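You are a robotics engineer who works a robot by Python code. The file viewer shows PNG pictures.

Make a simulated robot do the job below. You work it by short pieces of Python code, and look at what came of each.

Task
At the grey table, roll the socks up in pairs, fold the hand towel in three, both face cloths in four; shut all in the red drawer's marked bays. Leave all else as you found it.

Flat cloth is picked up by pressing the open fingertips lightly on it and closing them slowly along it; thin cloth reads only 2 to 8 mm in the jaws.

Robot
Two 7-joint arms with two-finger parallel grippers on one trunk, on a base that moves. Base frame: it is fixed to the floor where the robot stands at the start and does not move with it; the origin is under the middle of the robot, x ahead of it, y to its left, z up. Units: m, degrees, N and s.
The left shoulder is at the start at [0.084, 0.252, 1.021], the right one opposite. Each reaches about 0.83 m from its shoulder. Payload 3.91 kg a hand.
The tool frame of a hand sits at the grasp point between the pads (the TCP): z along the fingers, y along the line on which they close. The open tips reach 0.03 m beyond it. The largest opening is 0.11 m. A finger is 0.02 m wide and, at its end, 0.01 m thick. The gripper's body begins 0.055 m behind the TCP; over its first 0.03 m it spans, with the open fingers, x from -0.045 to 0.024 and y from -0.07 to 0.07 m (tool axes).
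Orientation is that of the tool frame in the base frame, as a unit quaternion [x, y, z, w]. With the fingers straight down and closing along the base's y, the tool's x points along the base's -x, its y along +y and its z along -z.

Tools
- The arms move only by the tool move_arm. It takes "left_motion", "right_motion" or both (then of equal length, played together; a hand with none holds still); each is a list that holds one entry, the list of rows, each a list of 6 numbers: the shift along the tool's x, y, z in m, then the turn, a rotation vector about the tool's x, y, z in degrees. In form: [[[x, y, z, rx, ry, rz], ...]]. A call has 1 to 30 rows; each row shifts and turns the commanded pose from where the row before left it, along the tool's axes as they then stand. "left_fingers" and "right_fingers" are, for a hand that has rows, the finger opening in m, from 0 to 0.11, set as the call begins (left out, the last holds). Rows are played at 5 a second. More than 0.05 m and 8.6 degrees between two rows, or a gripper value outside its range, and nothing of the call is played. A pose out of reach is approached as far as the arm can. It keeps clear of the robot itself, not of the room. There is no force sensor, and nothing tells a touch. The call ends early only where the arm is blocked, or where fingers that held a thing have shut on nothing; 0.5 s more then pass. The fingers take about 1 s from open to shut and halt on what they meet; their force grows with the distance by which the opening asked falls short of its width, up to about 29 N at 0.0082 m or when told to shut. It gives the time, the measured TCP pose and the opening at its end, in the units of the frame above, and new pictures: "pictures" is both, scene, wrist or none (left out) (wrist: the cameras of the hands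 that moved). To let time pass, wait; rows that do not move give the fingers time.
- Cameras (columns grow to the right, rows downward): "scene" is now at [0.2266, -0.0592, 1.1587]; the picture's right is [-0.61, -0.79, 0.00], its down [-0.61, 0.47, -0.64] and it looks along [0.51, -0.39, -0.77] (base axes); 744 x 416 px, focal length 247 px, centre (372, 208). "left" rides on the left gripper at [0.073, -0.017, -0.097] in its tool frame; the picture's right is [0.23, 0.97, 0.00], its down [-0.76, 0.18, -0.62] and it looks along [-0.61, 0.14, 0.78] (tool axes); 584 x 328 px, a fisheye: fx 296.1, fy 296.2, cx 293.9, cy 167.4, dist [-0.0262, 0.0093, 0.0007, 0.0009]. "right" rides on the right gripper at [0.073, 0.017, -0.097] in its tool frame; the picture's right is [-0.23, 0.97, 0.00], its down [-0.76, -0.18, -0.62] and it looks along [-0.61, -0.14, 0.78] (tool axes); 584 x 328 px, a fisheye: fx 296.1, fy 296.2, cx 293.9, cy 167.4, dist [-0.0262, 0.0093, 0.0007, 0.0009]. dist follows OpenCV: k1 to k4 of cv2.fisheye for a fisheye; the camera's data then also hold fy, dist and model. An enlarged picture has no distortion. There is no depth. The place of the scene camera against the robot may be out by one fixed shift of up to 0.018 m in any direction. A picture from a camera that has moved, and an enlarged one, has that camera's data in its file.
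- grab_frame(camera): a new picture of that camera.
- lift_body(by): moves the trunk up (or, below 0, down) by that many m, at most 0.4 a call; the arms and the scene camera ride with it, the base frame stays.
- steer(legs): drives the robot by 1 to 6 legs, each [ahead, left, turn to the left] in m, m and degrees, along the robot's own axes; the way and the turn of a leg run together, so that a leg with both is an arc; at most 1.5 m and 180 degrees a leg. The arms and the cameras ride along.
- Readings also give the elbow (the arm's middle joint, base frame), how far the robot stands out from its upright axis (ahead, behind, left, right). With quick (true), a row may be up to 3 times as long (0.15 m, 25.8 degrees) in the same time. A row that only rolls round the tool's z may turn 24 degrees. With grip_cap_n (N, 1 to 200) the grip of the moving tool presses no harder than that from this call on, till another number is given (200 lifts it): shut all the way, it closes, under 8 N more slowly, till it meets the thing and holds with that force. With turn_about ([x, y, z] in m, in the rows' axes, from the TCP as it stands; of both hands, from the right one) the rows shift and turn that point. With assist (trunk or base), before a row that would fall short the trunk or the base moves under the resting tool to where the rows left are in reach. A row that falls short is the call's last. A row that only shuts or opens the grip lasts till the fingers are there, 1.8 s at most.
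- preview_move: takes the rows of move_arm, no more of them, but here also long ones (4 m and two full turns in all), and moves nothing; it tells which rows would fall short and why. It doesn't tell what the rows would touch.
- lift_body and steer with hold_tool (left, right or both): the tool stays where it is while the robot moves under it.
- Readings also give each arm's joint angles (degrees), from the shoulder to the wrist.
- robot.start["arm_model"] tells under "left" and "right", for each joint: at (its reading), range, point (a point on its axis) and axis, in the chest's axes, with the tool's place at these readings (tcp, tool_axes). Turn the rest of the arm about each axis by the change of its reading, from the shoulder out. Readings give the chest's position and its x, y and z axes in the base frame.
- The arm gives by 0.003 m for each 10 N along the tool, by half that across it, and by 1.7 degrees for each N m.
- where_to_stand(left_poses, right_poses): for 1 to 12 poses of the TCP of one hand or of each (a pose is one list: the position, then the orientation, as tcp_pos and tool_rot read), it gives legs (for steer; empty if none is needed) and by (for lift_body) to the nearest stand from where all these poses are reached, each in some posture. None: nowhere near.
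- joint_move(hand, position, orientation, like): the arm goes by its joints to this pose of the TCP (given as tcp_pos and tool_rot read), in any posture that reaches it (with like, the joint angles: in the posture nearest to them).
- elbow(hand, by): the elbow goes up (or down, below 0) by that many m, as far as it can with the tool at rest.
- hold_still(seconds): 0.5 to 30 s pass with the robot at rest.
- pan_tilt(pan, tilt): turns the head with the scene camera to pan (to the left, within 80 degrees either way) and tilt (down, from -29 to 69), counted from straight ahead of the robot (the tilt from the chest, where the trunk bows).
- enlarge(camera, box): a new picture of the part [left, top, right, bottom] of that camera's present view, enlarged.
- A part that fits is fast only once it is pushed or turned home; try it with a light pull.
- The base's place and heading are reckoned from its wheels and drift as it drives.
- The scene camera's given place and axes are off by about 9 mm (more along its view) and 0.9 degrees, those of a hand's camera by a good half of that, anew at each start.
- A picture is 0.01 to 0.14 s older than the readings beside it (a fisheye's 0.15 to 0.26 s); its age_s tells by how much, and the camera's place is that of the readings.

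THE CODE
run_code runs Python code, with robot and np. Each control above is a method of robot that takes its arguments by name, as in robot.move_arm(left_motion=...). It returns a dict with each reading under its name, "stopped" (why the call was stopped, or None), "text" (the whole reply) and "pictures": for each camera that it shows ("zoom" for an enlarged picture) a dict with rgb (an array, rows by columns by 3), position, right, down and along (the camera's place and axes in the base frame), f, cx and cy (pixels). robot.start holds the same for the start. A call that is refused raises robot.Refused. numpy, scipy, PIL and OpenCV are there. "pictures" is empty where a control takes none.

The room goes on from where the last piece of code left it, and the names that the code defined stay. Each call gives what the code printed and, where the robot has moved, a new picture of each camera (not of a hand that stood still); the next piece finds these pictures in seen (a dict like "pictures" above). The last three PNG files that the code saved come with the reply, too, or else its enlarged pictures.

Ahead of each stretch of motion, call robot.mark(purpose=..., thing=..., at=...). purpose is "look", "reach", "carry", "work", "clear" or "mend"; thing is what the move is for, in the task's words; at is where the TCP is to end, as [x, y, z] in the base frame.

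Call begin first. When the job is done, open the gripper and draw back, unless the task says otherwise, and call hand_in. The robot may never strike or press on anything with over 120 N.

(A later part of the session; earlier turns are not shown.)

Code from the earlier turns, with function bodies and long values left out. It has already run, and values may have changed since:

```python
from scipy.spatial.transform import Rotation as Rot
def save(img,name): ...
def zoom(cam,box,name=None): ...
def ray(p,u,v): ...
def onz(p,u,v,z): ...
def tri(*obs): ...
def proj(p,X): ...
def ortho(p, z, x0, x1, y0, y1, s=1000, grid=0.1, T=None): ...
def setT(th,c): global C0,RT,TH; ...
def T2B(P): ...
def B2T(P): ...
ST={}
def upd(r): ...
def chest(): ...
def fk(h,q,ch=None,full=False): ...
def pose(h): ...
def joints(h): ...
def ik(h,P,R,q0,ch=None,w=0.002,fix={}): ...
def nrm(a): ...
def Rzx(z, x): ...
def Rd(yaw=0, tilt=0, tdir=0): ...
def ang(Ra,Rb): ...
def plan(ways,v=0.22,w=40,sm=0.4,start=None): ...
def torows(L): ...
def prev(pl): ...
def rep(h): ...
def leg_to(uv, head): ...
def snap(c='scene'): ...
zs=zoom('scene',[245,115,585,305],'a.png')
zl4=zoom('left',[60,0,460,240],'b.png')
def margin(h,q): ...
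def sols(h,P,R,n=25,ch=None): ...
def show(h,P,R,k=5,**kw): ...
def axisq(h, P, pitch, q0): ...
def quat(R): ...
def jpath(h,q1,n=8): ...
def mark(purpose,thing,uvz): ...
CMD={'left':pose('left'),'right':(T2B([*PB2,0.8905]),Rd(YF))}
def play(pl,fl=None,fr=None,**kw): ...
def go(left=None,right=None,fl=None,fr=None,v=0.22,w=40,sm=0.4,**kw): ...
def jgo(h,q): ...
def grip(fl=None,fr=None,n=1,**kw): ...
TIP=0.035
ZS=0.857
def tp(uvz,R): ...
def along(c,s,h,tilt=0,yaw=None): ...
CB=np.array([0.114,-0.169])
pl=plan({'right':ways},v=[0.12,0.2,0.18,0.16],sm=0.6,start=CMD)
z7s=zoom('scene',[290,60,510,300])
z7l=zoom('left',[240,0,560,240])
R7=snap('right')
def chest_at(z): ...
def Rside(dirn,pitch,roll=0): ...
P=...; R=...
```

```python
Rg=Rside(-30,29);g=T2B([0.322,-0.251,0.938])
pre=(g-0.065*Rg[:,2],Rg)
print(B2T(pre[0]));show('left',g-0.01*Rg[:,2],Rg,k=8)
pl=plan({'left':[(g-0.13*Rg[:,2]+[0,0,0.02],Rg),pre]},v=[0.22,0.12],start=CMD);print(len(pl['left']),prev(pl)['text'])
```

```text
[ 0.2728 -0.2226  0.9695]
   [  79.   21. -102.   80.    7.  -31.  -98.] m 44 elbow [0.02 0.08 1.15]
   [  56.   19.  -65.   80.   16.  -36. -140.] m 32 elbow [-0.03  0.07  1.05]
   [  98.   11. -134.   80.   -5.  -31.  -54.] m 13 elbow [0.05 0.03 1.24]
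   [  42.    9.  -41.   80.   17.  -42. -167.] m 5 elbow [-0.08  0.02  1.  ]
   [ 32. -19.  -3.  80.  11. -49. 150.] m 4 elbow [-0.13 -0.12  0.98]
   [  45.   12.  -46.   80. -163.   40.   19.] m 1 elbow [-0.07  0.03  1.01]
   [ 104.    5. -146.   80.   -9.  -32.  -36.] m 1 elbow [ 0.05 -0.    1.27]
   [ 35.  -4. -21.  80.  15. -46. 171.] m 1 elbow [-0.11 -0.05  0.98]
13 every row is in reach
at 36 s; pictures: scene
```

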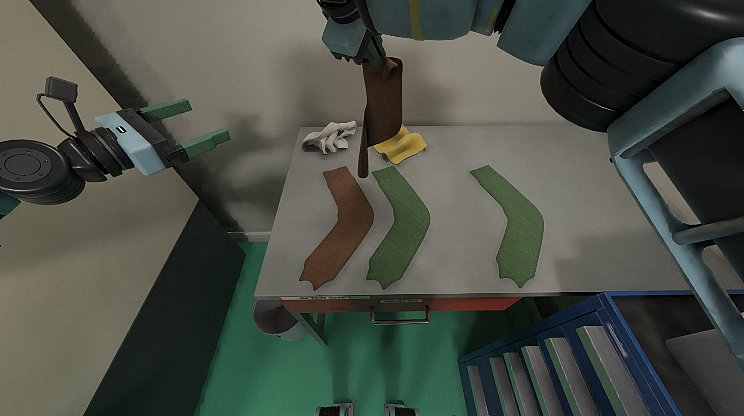

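```python
Rg=Rside(-42,29)
for back in(0.07,0.01):
    q,e,a=ik('left',g-back*Rg[:,2],Rg,[90,25,-115,85,140,15,125],fix={4:140});print(q.round(1),round(e,4),round(a,2),B2T(fk('left',q,full=True)[2][3]).round(2))
    if back==0.07:qpre=q
jpath('left',qpre,4)
```

```text
[ 108.6   16.8 -146.    90.6  141.6   26.4  157. ] 0.0043 1.68 [0.04 0.07 1.3 ]
[ 102.5    7.9 -146.    75.5  140.3   22.9  163.5] 0.0011 0.42 [0.05 0.02 1.26]
  0.00 [0.2  0.04 1.16] wrist [0.05 0.15 1.19] elbow [-0.21  0.31  1.23]
  0.25 [ 0.23 -0.05  1.09] wrist [0.1  0.08 1.13] elbow [-0.12  0.28  1.21]
  0.50 [ 0.24 -0.14  1.03] wrist [ 0.12 -0.    1.09] elbow [-0.05  0.22  1.22]
  0.75 [ 0.25 -0.19  0.99] wrist [ 0.14 -0.06  1.06] elbow [0.01 0.15 1.25]
  1.00 [ 0.28 -0.21  0.97] wrist [ 0.16 -0.09  1.06] elbow [0.04 0.07 1.3 ]
at 36 s; pictures: none, as the robot has not moved
```

```python
Rg=Rside(-46,20)
QS=[]
for back in(0.06,0.018):
    q,e,a=ik('left',g-back*Rg[:,2],Rg,[90,25,-115,85,145,10,125],fix={4:150});print(q.round(1),round(e,4),round(a,2),B2T(fk('left',q,full=True)[2][3]).round(2));QS.append(q)
mark('reach','brown sock (cuff)',B2T(g))
r=jgo('left',QS[0])
z=zoom('left',[170,20,420,220],'a.png');z8=zoom('scene',[310,110,430,220],'b.png')
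```

```text
[  78.2   32.9 -102.9   86.4  150.    13.   109. ] 0.0 0.0 [-0.01  0.14  1.15]
[ 74.8  25.7 -98.6  75.5 150.    8.9 107. ] 0.0 0.0 [0.   0.1  1.13]
left uvz [ 0.2831 -0.2108  0.9586] w 0.1100 q [  79.6   32.6 -104.7   86.6  148.    13.8  112.2] elbow [-0.    0.14  1.16] t 38.6 dq [ 1.4 -0.3 -1.8  0.2 -2.   0.8  3.2]
at 39 s; pictures: scene, left, a.png, b.png
```

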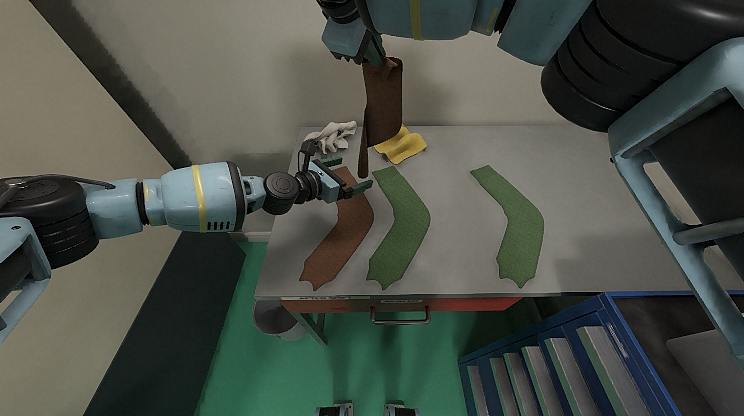

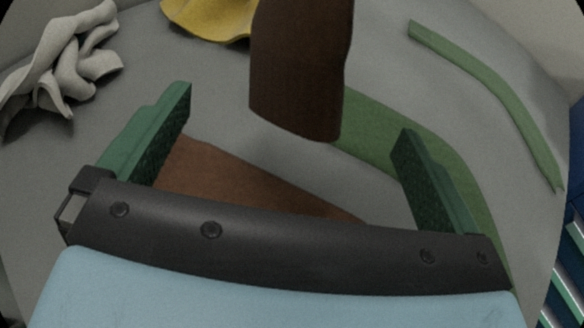

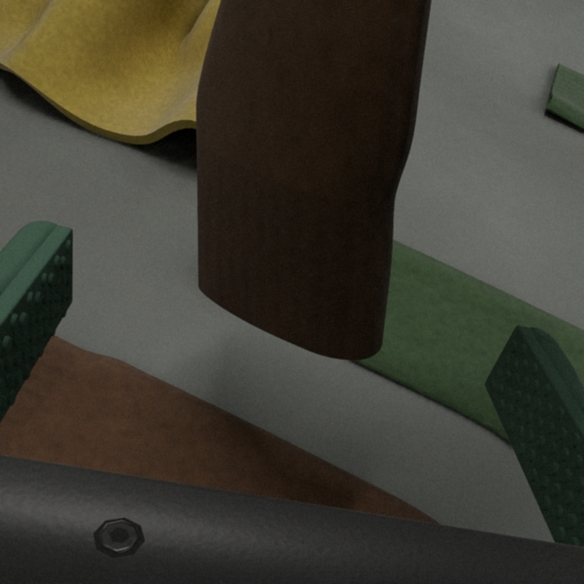

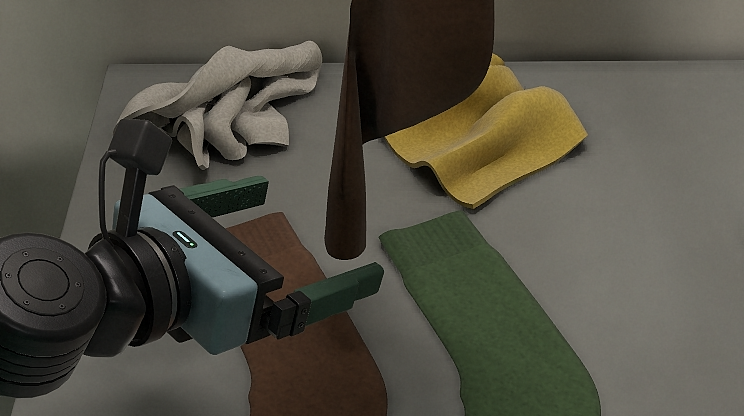

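```python
z8l=zoom('left',[170,20,420,220])
P,R=pose('left')
for nm,o in [('inner',[(z8,346,260),(z8l,365,358)]),('inner2',[(z7l,173,386),(z8l,370,357)]),('outer',[(z7l,133,378),(z8l,200,289)])]:
    x,e=tri(*o);print(nm,B2T(x),R.T@(x-P),e)
print('tips',[R.T@(tri((z8,*a),(z8l,*b))[0]-P) for a,b in [((262,177),(72,228)),((376,264),(520,326))]])
```

```text
inner [ 0.2843 -0.2466  0.9381] [-0.0102  0.024   0.032 ] [0.0029, 0.0029]
inner2 [ 0.2821 -0.2394  0.9521] [0.0007 0.0206 0.0208] [0.0003, 0.0003]
outer [ 0.3489 -0.2433  0.9083] [-0.0237 -0.0246  0.0821] [0.0002, 0.0002]
tips [array([ 0.0241, -0.0444,  0.0028]), array([0.0106, 0.0561, 0.0234])]
at 39 s; pictures: 066_zoom.png
```

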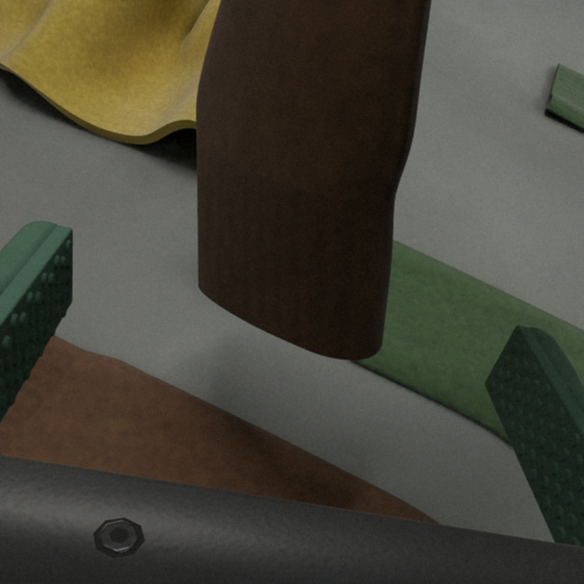

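```python
P,R=CMD['left']
r=go(left=[(P+R@np.array([0.003,0,0.042]),R)],fl=0.06,v=0.08)
r=grip(fl=0.0,grip_cap_n=7.5)
z=zoom('left',[170,20,420,220],'a.png');z=zoom('scene',[310,110,430,220],'b.png')
```

```text
left uvz [ 0.3112 -0.2402  0.9469] w 0.0597 q [  77.    25.4 -101.5   75.9  146.6   10.1  112.8] elbow [0.01 0.1  1.14] err [-0.0001 -0.0003 -0.0002] 0.2
left uvz [ 0.3115 -0.2399  0.9469] w 0.0030 q [  77.    25.4 -101.5   75.9  146.6   10.1  112.8] elbow [0.01 0.1  1.14] t 44.0
at 44 s; pictures: scene, left, a.png, b.png
```

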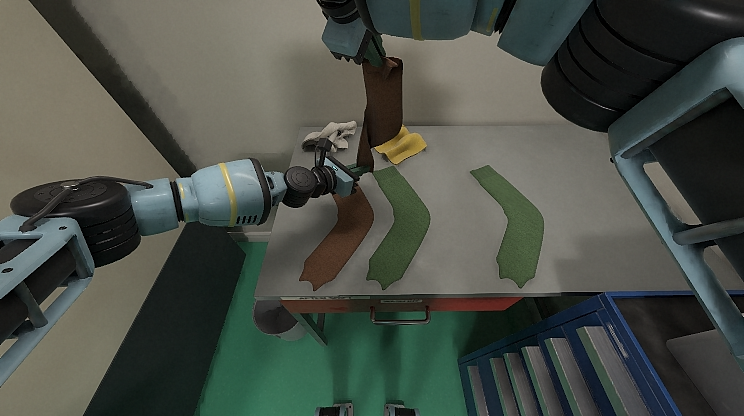

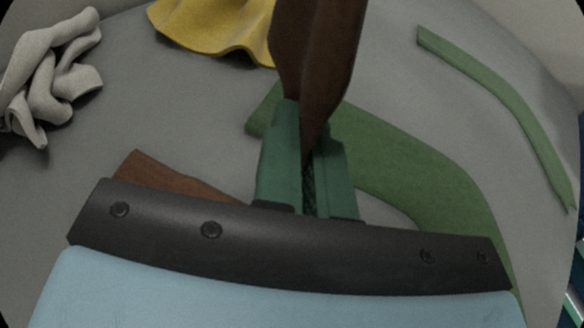

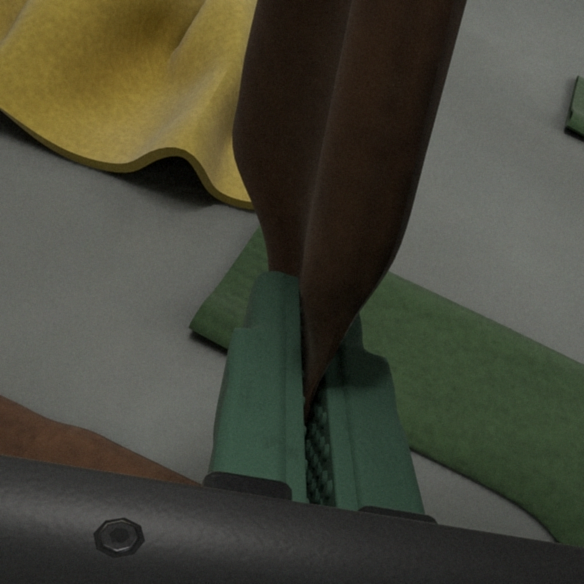

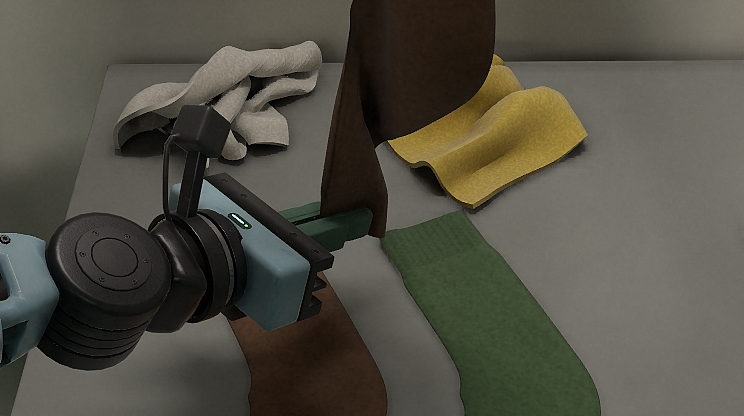

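```python
RL=Rside(-50,22,60)
wl=[tp([0.36,-0.25,0.99],Rside(-48,21,25)),tp([0.405,-0.235,0.985],RL)]
wr=[along([0.235,-0.265],0,0.28,20),along([0.125,-0.235],0,0.125,0)]
pl=plan({'left':wl,'right':wr},v=0.16,w=30,sm=0.6,start=CMD)
for a,b in list(zip(pl['left'],pl['right']))[::2]: print(round(np.linalg.norm(a[0]-0.012*a[1][:,2]-b[0]-TIP*b[1][:,2]),3),end=' ')
print(len(pl['left']),prev(pl)['text'])
```

```text
0.273 0.252 0.204 0.171 0.171 0.198 0.238 0.255 15 every row is in reach
at 44 s; pictures: scene
```

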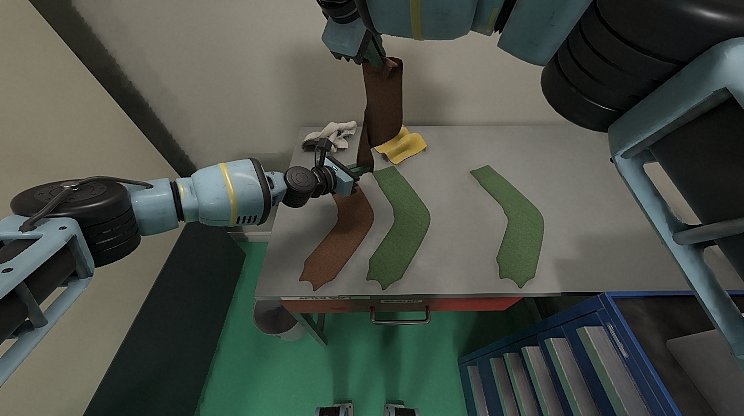

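```python
wl=[tp([0.375,-0.25,0.985],Rside(-48,21,25)),tp([0.405,-0.235,0.985],RL)]
wr=[along([0.20,-0.26],0,0.295,18),along([0.12,-0.235],0,0.125,0)]
pl=plan({'left':wl,'right':wr},v=0.16,w=30,sm=0.6,start=CMD)
print([round(np.linalg.norm(a[0]-0.012*a[1][:,2]-b[0]-TIP*b[1][:,2]),3) for a,b in list(zip(pl['left'],pl['right']))[::2]])
t=prev(pl)['text'];print(t)
mark('carry','brown sock onto its mate',[CB[0],CB[1],0.895])
if t.startswith('every'):
    r=play(pl)
    z=zoom('scene',[280,120,460,300],'a.png');z=zoom('left',[150,0,500,230],'b.png')
```

```text
[np.float64(0.273), np.float64(0.255), np.float64(0.22), np.float64(0.208), np.float64(0.208), np.float64(0.221), np.float64(0.247), np.float64(0.26)]
every row is in reach
left uvz [ 0.3845 -0.2106  0.9978] w 0.0030 q [ 74.8  21.3 -81.   57.1 119.9 -17.   68.2] elbow [0.01 0.08 1.14] err [ 0.0003 -0.0005 -0.0003] 0.3
right uvz [ 0.1202 -0.2348  1.0168] w 0.0050 q [ 89.8   7.7 -89.2  88.8  82.5 -89.6  21.1] elbow [ 0.04 -0.53  1.21] err [ 0.0002  0.0002 -0.0002] 0.3
at 48 s; pictures: scene, right, left, a.png, b.png
```

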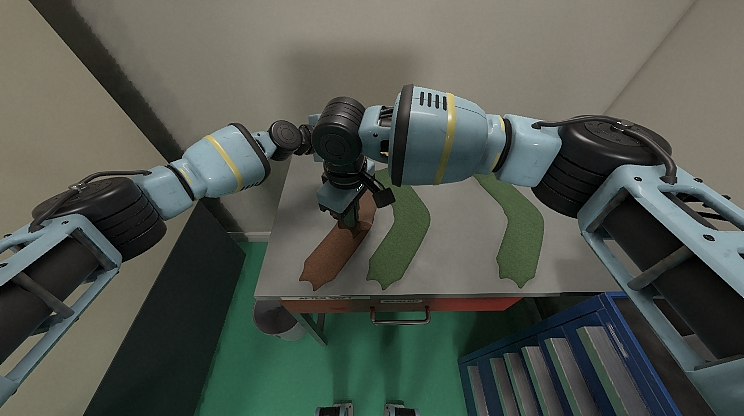

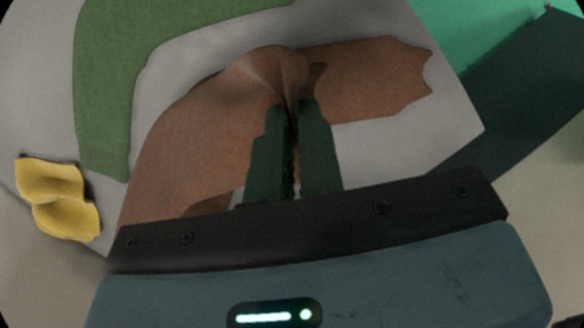

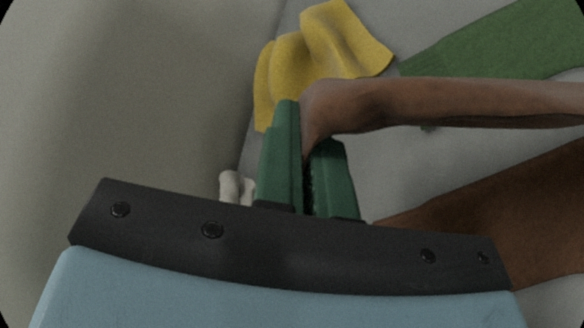

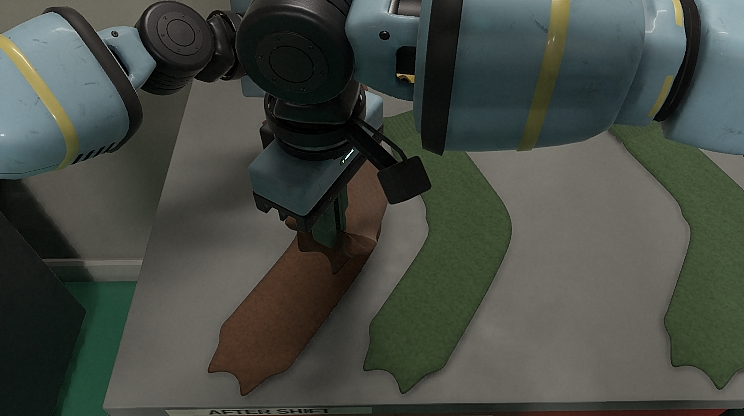

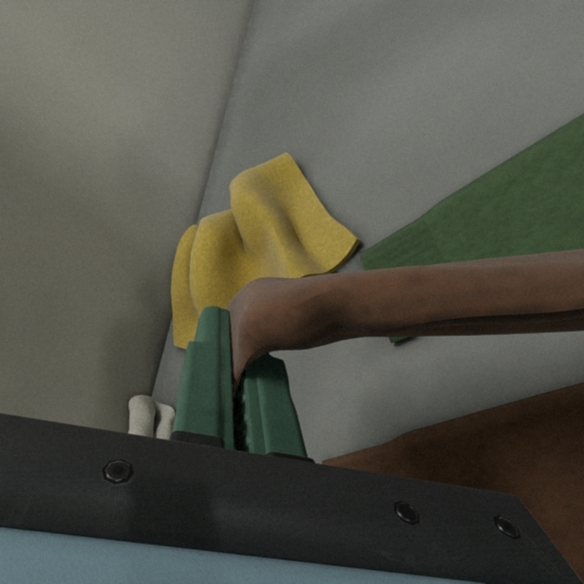

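```python
z=zoom('right',[80,20,330,260],'a.png');z=zoom('left',[300,20,584,260],'b.png')
```

```text
at 48 s; pictures: a.png, b.png
```

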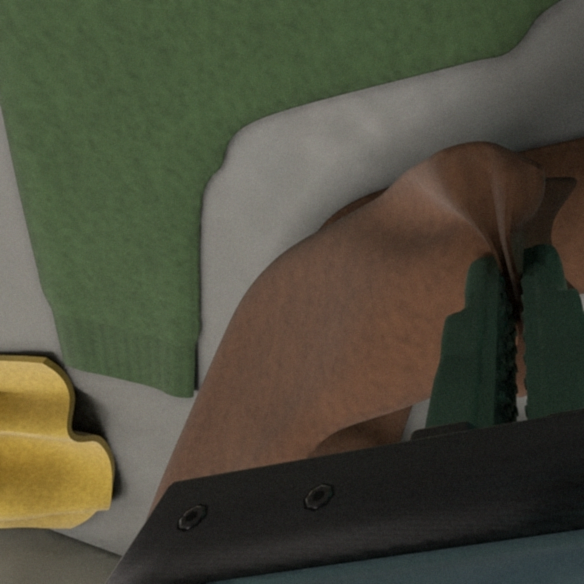

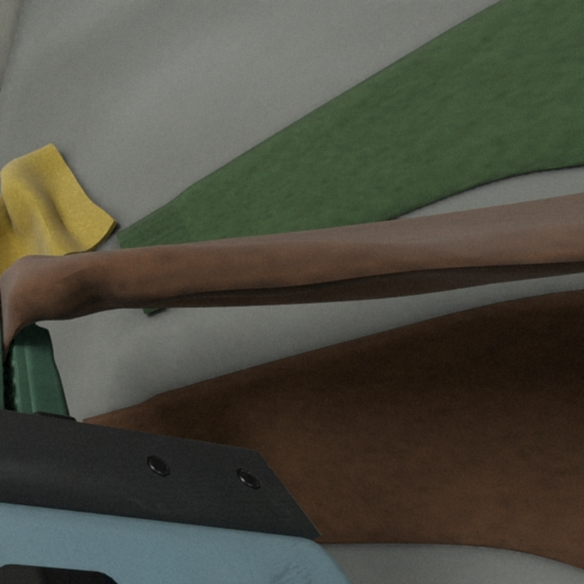

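```python
wl=[tp([0.40,-0.232,0.955],Rside(-53,24,60)),tp([0.393,-0.20,0.92],Rside(-57,26,60)),tp([0.387,-0.165,ZS+0.038],Rside(-60,28,60))]
wr=[along([0.12,-0.232],0,0.09),along([0.118,-0.205],0,0.045),along([0.116,-0.170],0,0.008)]
pl=plan({'left':wl,'right':wr},v=0.08,w=30,sm=0.4,start=CMD)
t=prev(pl)['text'];print(t)
if t.startswith('every'):
    r=play(pl)
    z=zoom('scene',[280,120,460,300],'a.png');z=zoom('left',[200,20,584,260],'b.png');z=zoom('right',[60,0,440,260],'c.png')
```

```text
every row is in reach
left uvz [ 0.3717 -0.1383  0.9117] w 0.0030 q [ 66.1  17.2 -64.2  34.6 126.3 -42.9  36.9] elbow [0.   0.06 1.1 ] err [ 0.0001 -0.      0.0003] 0.3
right uvz [ 0.1158 -0.1689  0.8999] w 0.0050 q [ 79.1  -5.5 -96.2  69.9  74.  -79.9  18. ] elbow [ 0.02 -0.46  1.15] err [-0.0002  0.0011 -0.0001] 0.2
at 50 s; pictures: scene, right, left, a.png, b.png, c.png
```

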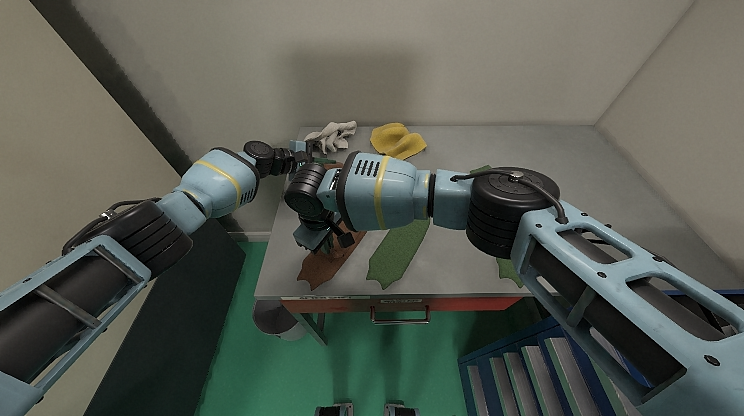

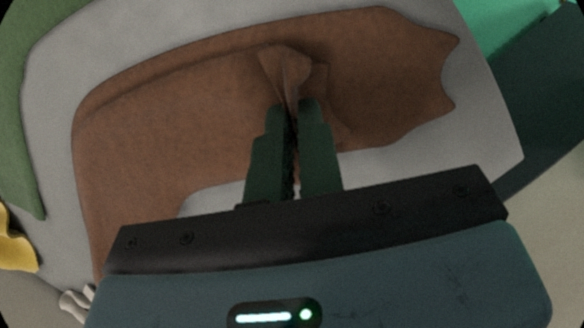

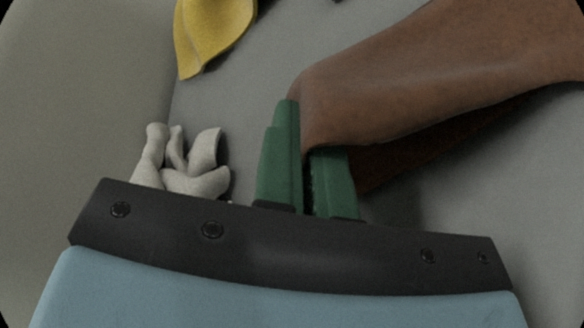

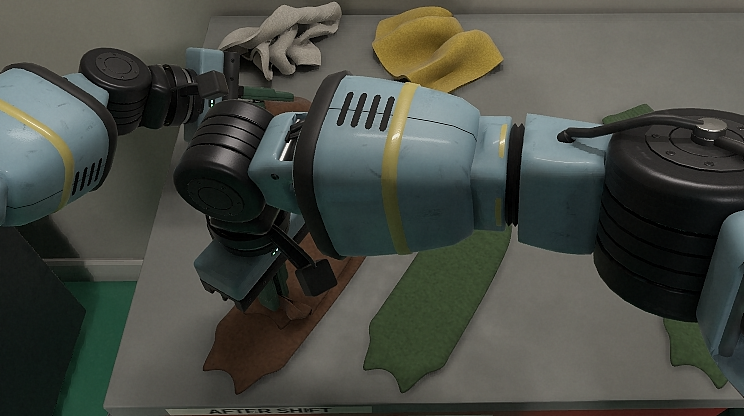

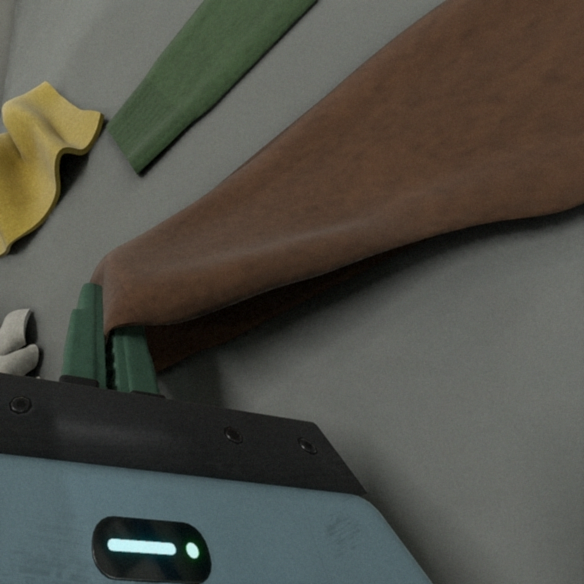

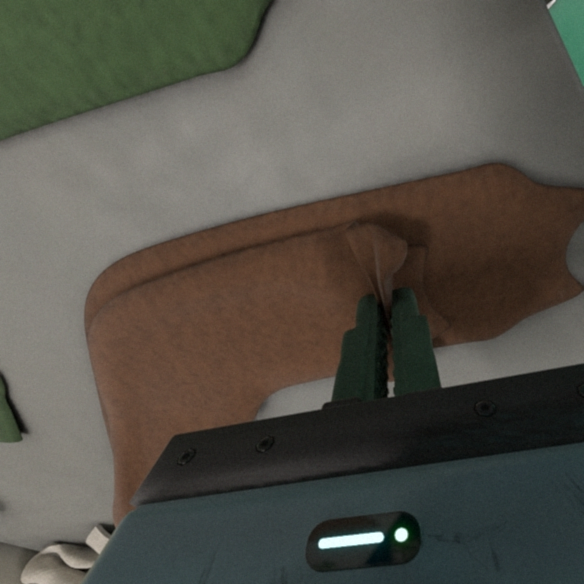

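```python
mark('clear','brown sock (cuff)',[0.40,-0.155,0.92])
grip(fl=0.022)
r=go(left=[tp([0.425,-0.150,ZS+0.038],Rside(-58,28,60)),tp([0.425,-0.150,ZS+0.06],Rside(-54,28,35)),tp([0.385,-0.165,ZS+0.055],Rside(-48,28,0))],v=[0.06,0.1,0.1],w=40)
L9=snap('left')
z=zoom('left',[170,20,520,240],'a.png')
save(ortho(L9,0.848,0.2,0.5,-0.33,-0.03,s=2500,grid=0.02,T=T2B),'b.png')
```

```text
left uvz [ 0.3715 -0.1385  0.9116] w 0.0220 q [ 66.2  17.2 -64.3  34.6 126.2 -43.   36.9] elbow [0.   0.06 1.1 ] t 51.0
left uvz [ 0.3886 -0.1311  0.9114] w 0.0220 q [ 70.9   7.6 -59.7  12.  129.  -50.9  25.7] elbow [0.02 0.   1.12] err [ 0.0243  0.0109 -0.017 ] 65.7
at 53 s; pictures: scene, left, a.png, b.png
```

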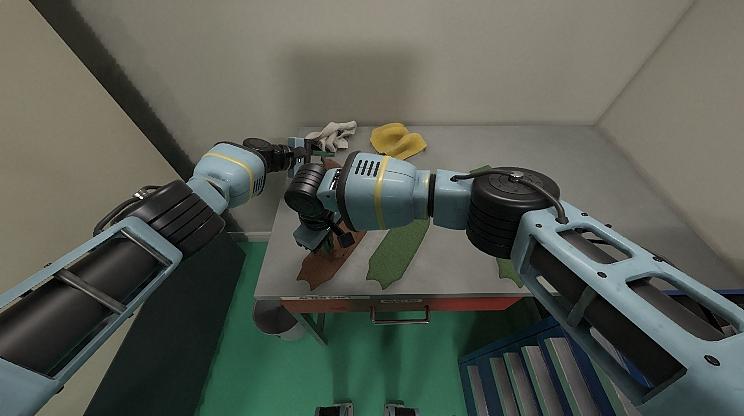

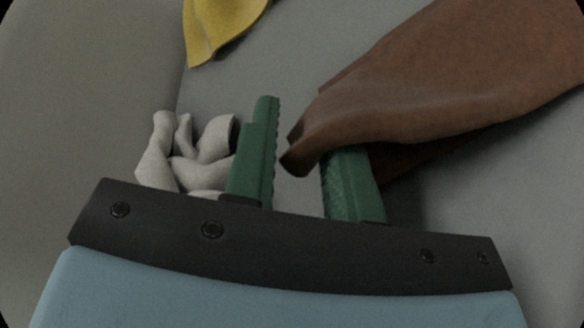

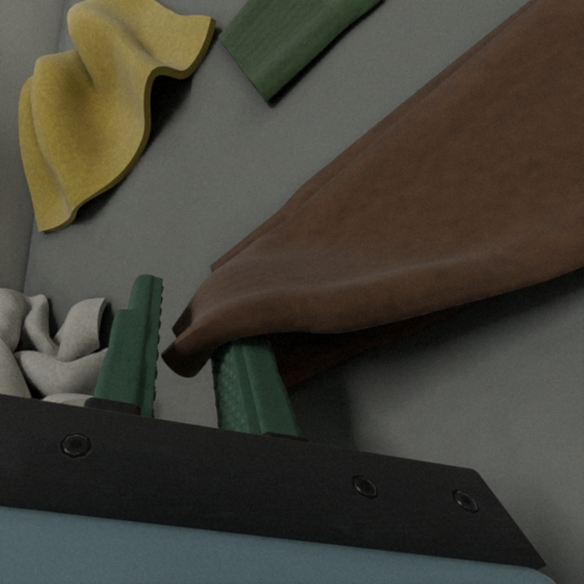

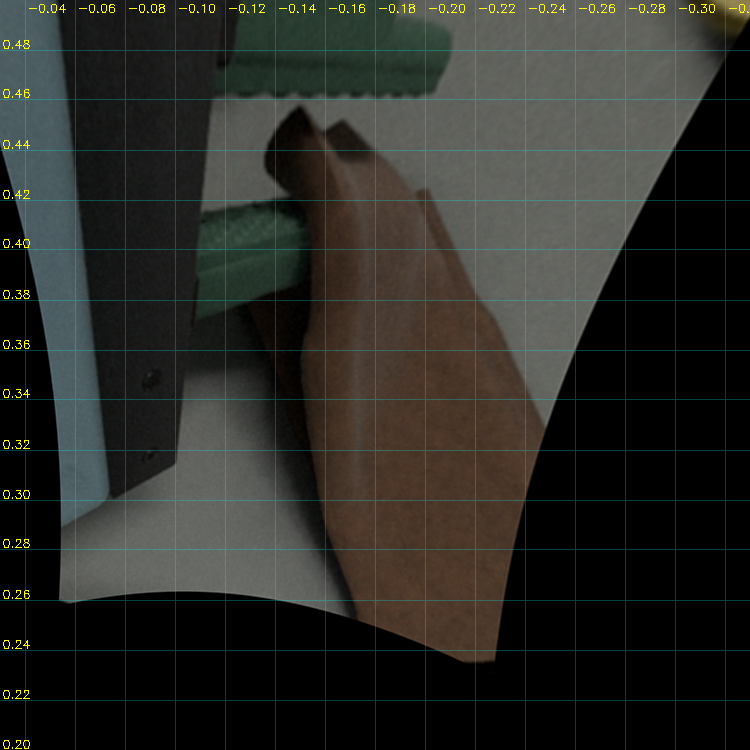

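```python
print(r['text'][-400:])
def play(pl,fl=None,fr=None,**kw):
    rows={h:torows(L) for h,L in pl.items()};n=len(next(iter(rows.values())));nc=int(np.ceil(n/30));cuts=np.linspace(0,n,nc+1).round().astype(int);bad=False
    for a,b in zip(cuts[:-1],cuts[1:]):
        k={h+'_motion':[rows[h][a:b]] for h in rows}
        if fl is not None and 'left' in rows:k['left_fingers']=fl
        if fr is not None and 'right' in rows:k['right_fingers']=fr
        r=upd(robot.move_arm(**k,**kw))
        bad=bool(r['stopped']) or any(np.linalg.norm(pose(h)[0]-L[b][0])>0.012 or ang(pose(h)[1],L[b][1])>4 for h,L in pl.items())
        if bad: print('SHORT/STOPPED',r['stopped'],[l for l in r['text'].split('\n') if 'short' in l or 'block' in l]);break
    for h,L in pl.items():
        print(rep(h),'err',RT.T@(pose(h)[0]-L[-1][0]),round(ang(pose(h)[1],L[-1][1]),1))
        CMD[h]=pose(h) if bad else L[-1]
    r['bad']=bad
    return r
def go(left=None,right=None,fl=None,fr=None,v=0.22,w=40,sm=0.4,check=True,**kw):
    ways={h:x for h,x in(('left',left),('right',right)) if x}
    pl=plan(ways,v,w,sm,CMD)
    if check:
        t=prev(pl)['text']
        if not t.startswith('every'): raise RuntimeError(t)
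    return play(pl,fl,fr,**kw)
CMD['left']=pose('left');P,R=pose('left');print(B2T(P+TIP*R[:,2]))
r=go(left=[tp([0.405,-0.108,ZS+0.04],Rside(-48,28,55)),tp([0.395,-0.105,ZS+0.055],Rside(-46,28,30)),tp([0.385,-0.15,ZS+0.06],Rside(-48,28,0))],v=[0.07,0.1,0.1],w=40)
L9=snap('left')
z=zoom('left',[170,20,520,240],'a.png')
save(ortho(L9,0.848,0.2,0.5,-0.33,-0.03,s=2500,grid=0.02,T=T2B),'b.png')
```

```text
18.0]
right_elbow: [0.4709, -0.5342, 1.1519]
left joints allow a turn about the tool's z of: [200.0, -150.0]
trunk travel left (down, up): [-0.512, 0.002]
robot x, y, heading: [0.2284, -0.2586, -17.3]
stands out: [0.72, 0.28, 0.36, 0.31]
chest position: [0.2138, -0.2529, 1.2611]
chest axes: [[0.9452, -0.2995, -0.1298], [0.302, 0.9533, -0.0002], [0.1238, -0.039, 0.9915]]
head pan, tilt: [0.0, 52.1]
[ 0.4044 -0.1577  0.895 ]
left uvz [ 0.3647 -0.1268  0.9337] w 0.0220 q [ 72.8  29.6 -87.6  58.9 133.  -16.9 116.6] elbow [-0.01  0.12  1.13] err [0.0004 0.0002 0.0003] 0.1
at 56 s; pictures: scene, left, a.png, b.png
```

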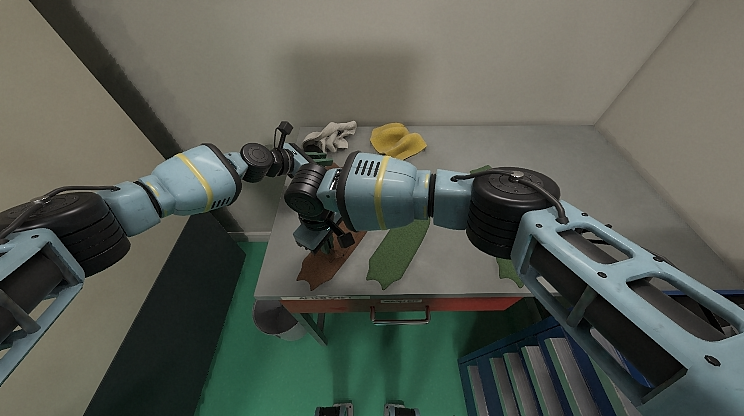

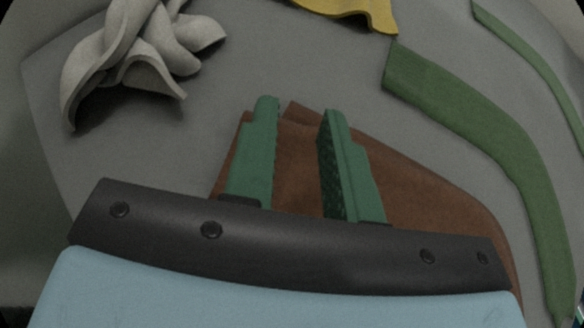

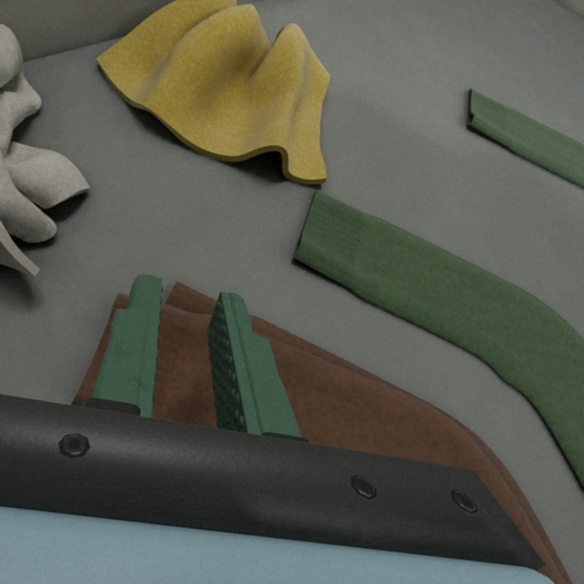

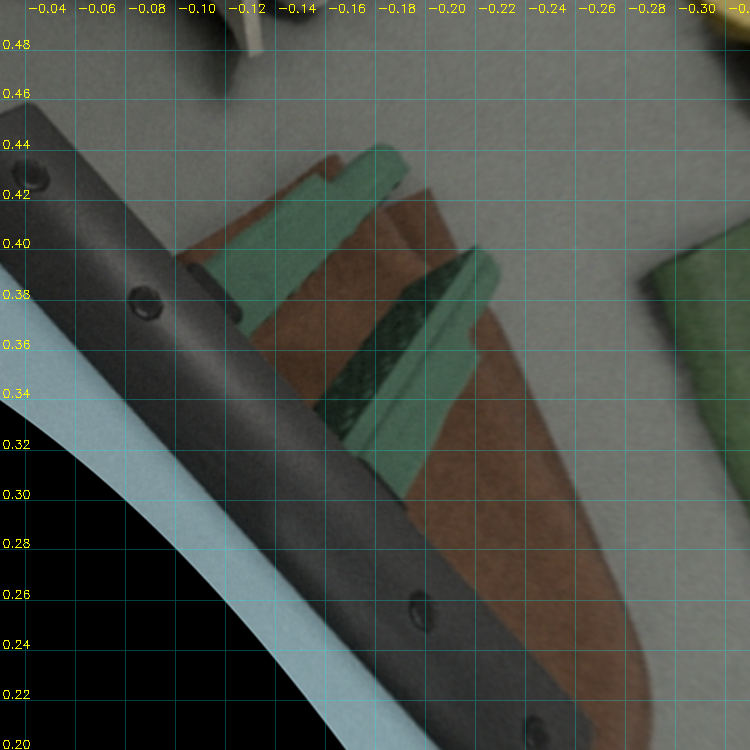

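```python
z9=zoom('left',[170,20,520,240])
print('g1 inner',B2T(tri((z9,293,259),(zl4,384,343))[0]),B2T(tri((z9,293,259),(zs,278,125))[0]))
print('g1 outer',B2T(tri((z9,317,190),(zl4,337,352))[0]),B2T(tri((z9,317,190),(zs,327,111))[0]))
print('b1 outer',B2T(tri((z9,178,282),(zl4,422,365))[0]),B2T(tri((z9,178,282),(zs,223,112))[0]))
P,R=pose('left')
for zz in(0.03,0.035,0.04):print(zz,[proj(z9,P+R@np.array([x,y,zz]))[0].round(0) for x in(.01,-.01) for y in(-.011,.011)])
for zz in (0.852,0.858):print(zz,[B2T(onz(z9,u,v,zz))[:2] for u,v in[(178,282),(120,293),(75,402),(293,259)]])
```

```text
g1 inner [ 0.3838 -0.2702  0.863 ] [ 0.385  -0.2697  0.8637]
g1 outer [ 0.4196 -0.3445  0.8601] [ 0.4191 -0.3433  0.8598]
b1 outer [ 0.4145 -0.1911  0.8624] [ 0.4144 -0.1892  0.8638]
0.03 [array([156., 285.]), array([211., 296.]), array([147., 328.]), array([198., 337.])]
0.035 [array([157., 279.]), array([210., 290.]), array([148., 321.]), array([198., 331.])]
0.04 [array([157., 273.]), array([210., 285.]), array([149., 315.]), array([197., 325.])]
0.852 [array([ 0.4216, -0.1991]), array([ 0.4358, -0.1631]), array([ 0.3956, -0.1017]), array([ 0.389, -0.284])]
0.858 [array([ 0.4191, -0.1953]), array([ 0.4329, -0.1605]), array([ 0.3939, -0.1009]), array([ 0.3876, -0.2776])]
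at 56 s; pictures: 097_zoom.png
```

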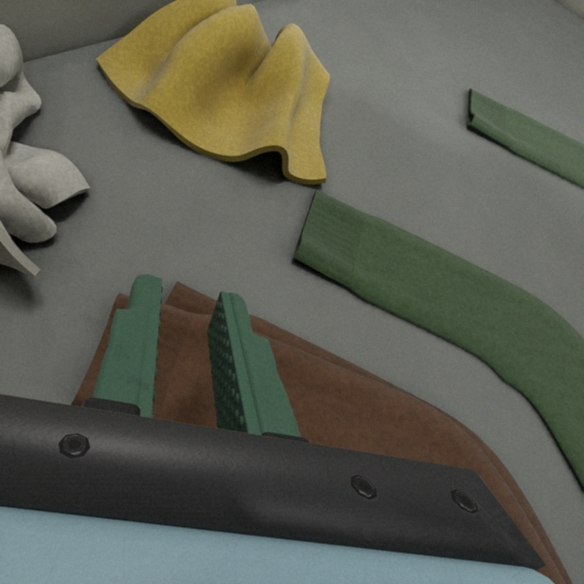

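```python
def pitchread():
    a=np.array(ST['chest axes']);return np.degrees(np.arccos(np.clip(np.hypot(a[0][0],a[0][1]),0,1))) if False else float(np.degrees(np.arcsin(-a[0][2])))
def press(hs,want=0.0012,step=0.002,maxd=0.016):
    # sink till the measured TCP lags the commanded one
    hs=[hs] if isinstance(hs,str) else list(hs);d={h:0 for h in hs}
    while True:
        todo={}
        for h in hs:
            lag=pose(h)[0][2]-CMD[h][0][2]
            if lag<want*0.75 and d[h]<maxd: todo[h]=step if lag<0.0005 else max(want-lag,0.0006)
        print({h:(round(CMD[h][0][2],4),round(pose(h)[0][2]-CMD[h][0][2],4)) for h in hs},'pitch %.3f'%pitchread())
        if not todo:break
        k={}
        for h,s in todo.items():
            P,R=CMD[h];k[h+'_motion']=[[[float(x) for x in R.T@np.array([0,0,-s])]+[0,0,0]]];CMD[h]=(P-[0,0,s],R);d[h]+=s
        upd(robot.move_arm(**k))
RW=Rside(-48,28)
mark('reach','both brown socks (cuffs)',[0.345,-0.15,0.885])
r=go(left=[tp([0.364,-0.171,0.892],RW),tp([0.364,-0.171,0.875],RW)],fl=0.058,v=[0.08,0.04])
press('left')
z=zoom('left',[170,20,520,240],'a.png')
```

```text
left uvz [ 0.343  -0.1478  0.8915] w 0.0580 q [ 67.1  27.6 -85.5  59.3 131.5 -13.3 114. ] elbow [-0.02  0.11  1.1 ] err [-0.0003  0.0003  0.0001] 0.1
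{'left': (np.float64(0.8914), np.float64(0.0001))} pitch 7.533
{'left': (np.float64(0.8894), np.float64(0.0001))} pitch 7.539
{'left': (np.float64(0.8874), np.float64(-0.0003))} pitch 7.539
{'left': (np.float64(0.8854), np.float64(-0.0004))} pitch 7.539
{'left': (np.float64(0.8834), np.float64(0.0002))} pitch 7.533
{'left': (np.float64(0.8814), np.float64(0.0011))} pitch 7.516
at 60 s; pictures: scene, left, a.png
```

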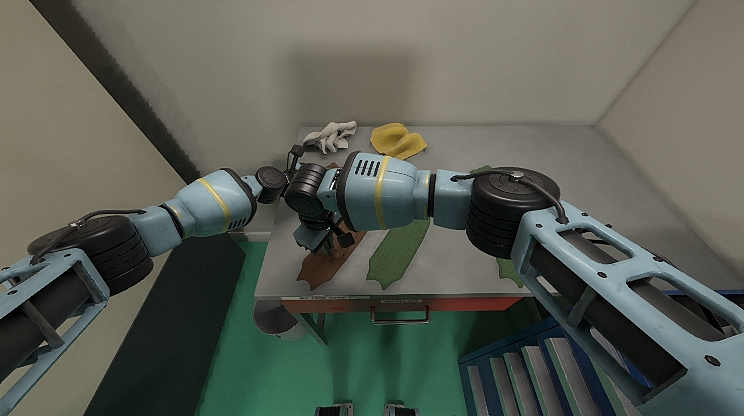

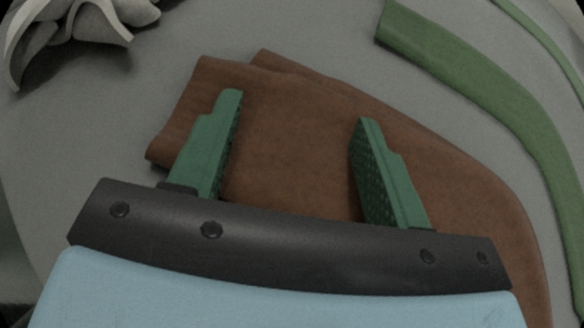

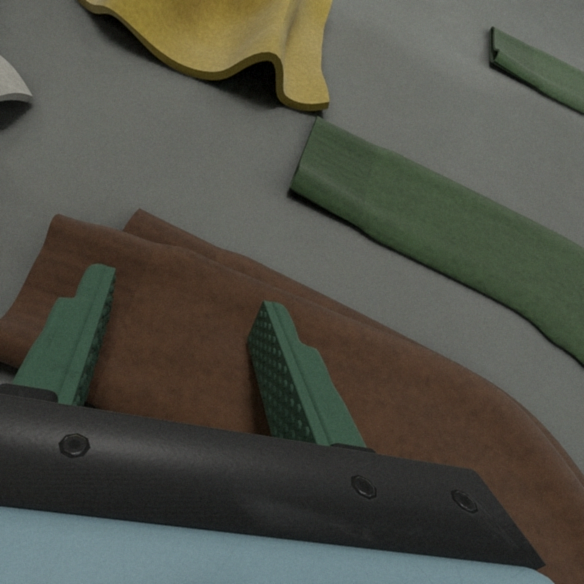

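```python
P,R=CMD['left'];r=go(left=[(P-[0,0,0.002],R)],sm=0.0001,check=False)
print(pitchread(),np.degrees(Rot.from_matrix(R.T@pose('left')[1]).as_rotvec()))
z=zoom('left',[170,20,450,240],'a.png')
r=grip(fl=0.0,grip_cap_n=7.9)
z=zoom('left',[170,20,450,240],'b.png')
```

```text
left uvz [ 0.3435 -0.1479  0.8817] w 0.0580 q [ 64.9  26.4 -82.5  56.9 131.6 -14.6 111. ] elbow [-0.02  0.11  1.09] err [0.0001 0.0001 0.0023] 0.3
7.481149699958966 [0.1142 0.2951 0.0726]
left uvz [ 0.3433 -0.1484  0.8817] w 0.0078 q [ 64.7  26.5 -82.2  57.1 131.2 -14.4 111.3] elbow [-0.02  0.11  1.09] t 64.7
at 65 s; pictures: scene, left, a.png, b.png
```

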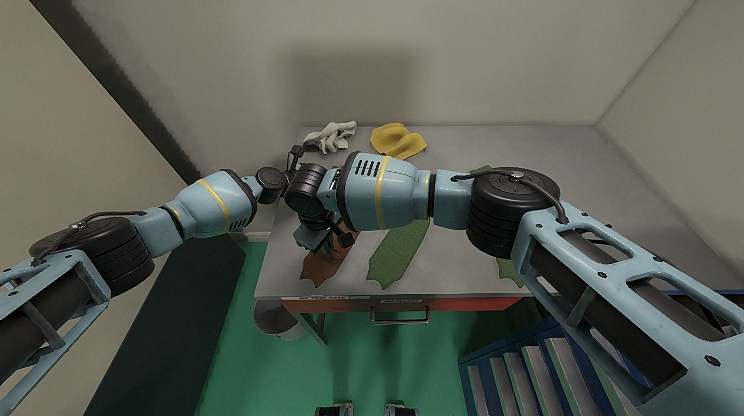

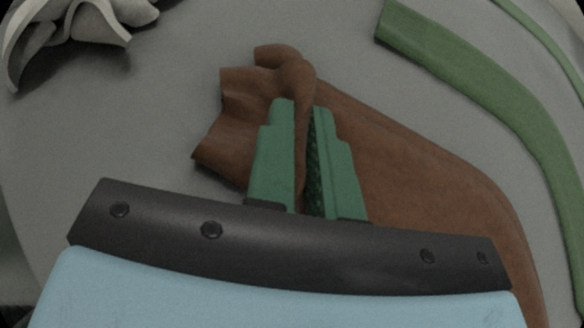

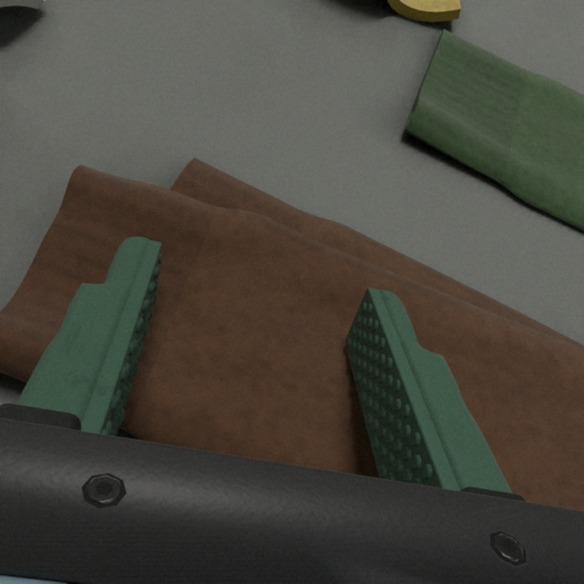

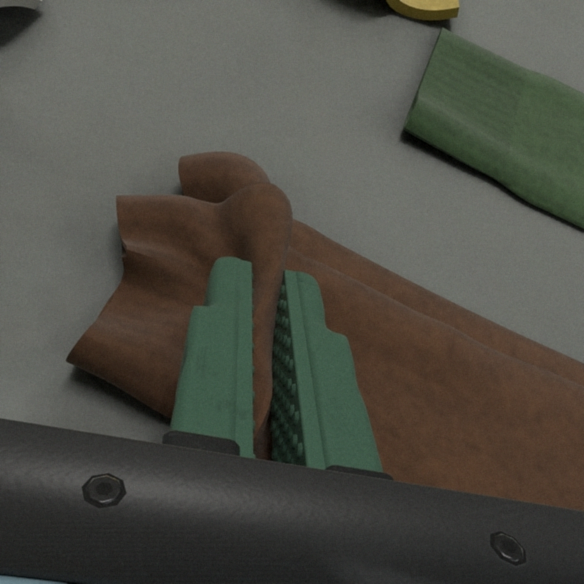

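```python
mark('reach','both brown socks (toes)',[0.11,-0.17,0.895])
r=go(right=[along([0.112,-0.172],0,0.022)],fr=0.066,v=0.04)
R10=snap('right')
z=zoom('right',[170,0,470,220],'a.png')
save(ortho(R10,0.852,-0.02,0.28,-0.33,-0.03,s=2500,grid=0.02,T=T2B),'b.png')
```

```text
right uvz [ 0.1116 -0.171   0.9143] w 0.0658 q [ 80.3  -4.5 -95.2  72.7  74.5 -81.4  19.3] elbow [ 0.02 -0.46  1.16] err [-0.0004  0.001   0.0003] 0.1
at 66 s; pictures: scene, right, a.png, b.png
```

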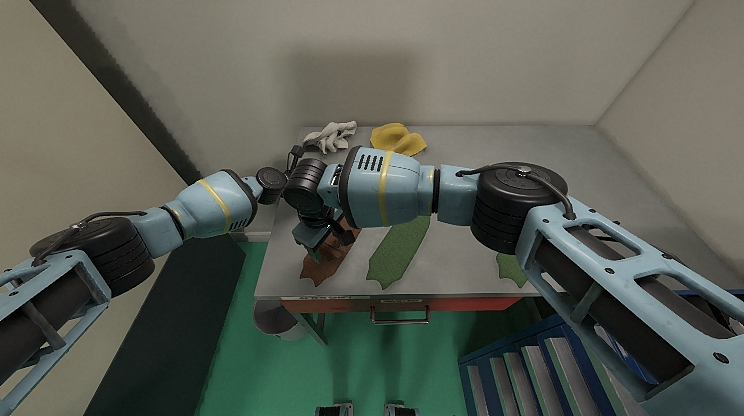

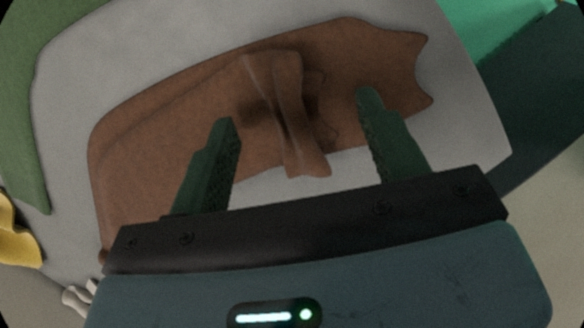

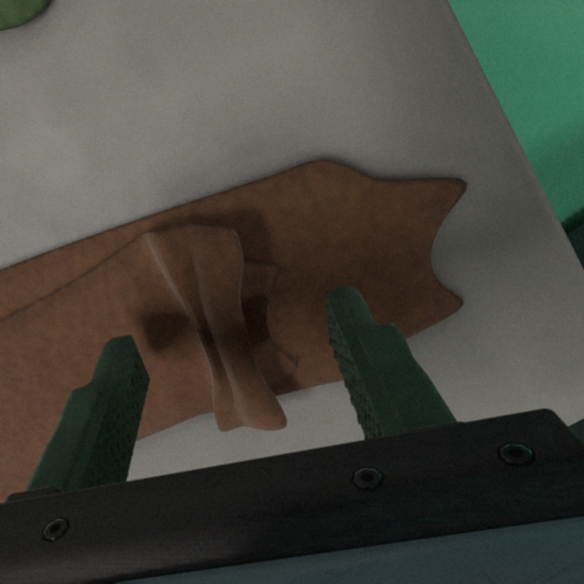

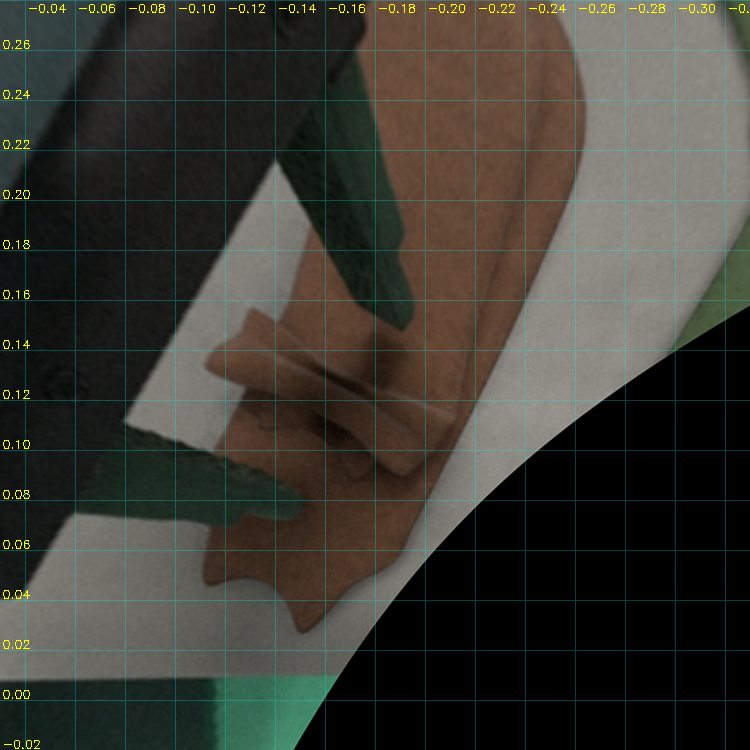

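```python
mark('work','brown socks (smooth the toe)',[0.06,-0.135,0.893])
c=np.array([0.103,-0.159])
r=go(right=[along(c,0.004,0.034),along(c,0,0.034)],fr=0.0,v=0.03,sm=0.4,grip_cap_n=200)
r=go(right=[along(c,0,0.012),along(c,0,0.0015)],v=[0.06,0.03])
print(pitchread())
z=zoom('right',[170,0,470,220],'a.png')
```

```text
right uvz [ 0.1026 -0.1587  0.9266] w 0.0000 q [ 81.   -6.  -94.5  73.4  74.8 -82.8  21.1] elbow [ 0.02 -0.45  1.16] err [-0.0004  0.0003  0.0006] 0.2
right uvz [ 0.1024 -0.1585  0.8945] w 0.0000 q [ 77.9  -6.9 -96.1  70.2  72.6 -80.2  19.7] elbow [ 0.02 -0.45  1.14] err [-0.0006  0.0005  0.001 ] 0.2
7.492707389649096
at 69 s; pictures: scene, right, a.png
```

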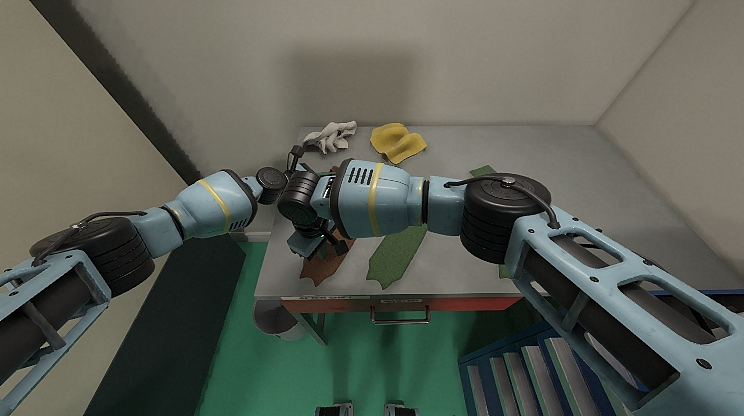

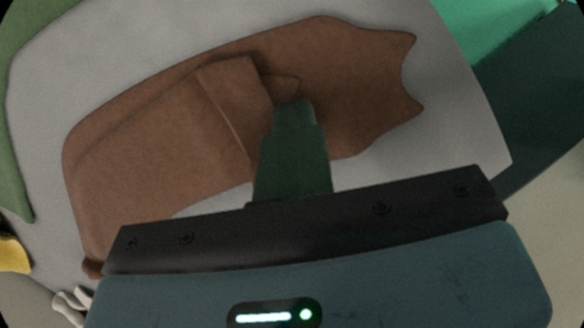

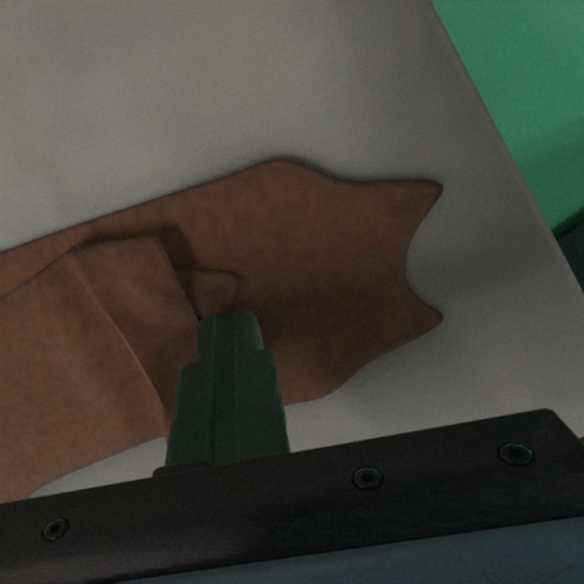

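```python
r=go(right=[along(c+[-0.003,-0.005],-0.052,0.0015)],v=0.04)
z=zoom('right',[60,0,470,260],'a.png');z=zoom('left',[170,20,584,300],'b.png')
```

```text
right uvz [ 0.0548 -0.1366  0.8941] w 0.0000 q [ 77.3  -8.9 -98.1  76.2  71.5 -80.9  28.1] elbow [ 0.01 -0.44  1.14] err [-0.0004  0.0008  0.0006] 0.1
at 71 s; pictures: scene, right, a.png, b.png
```

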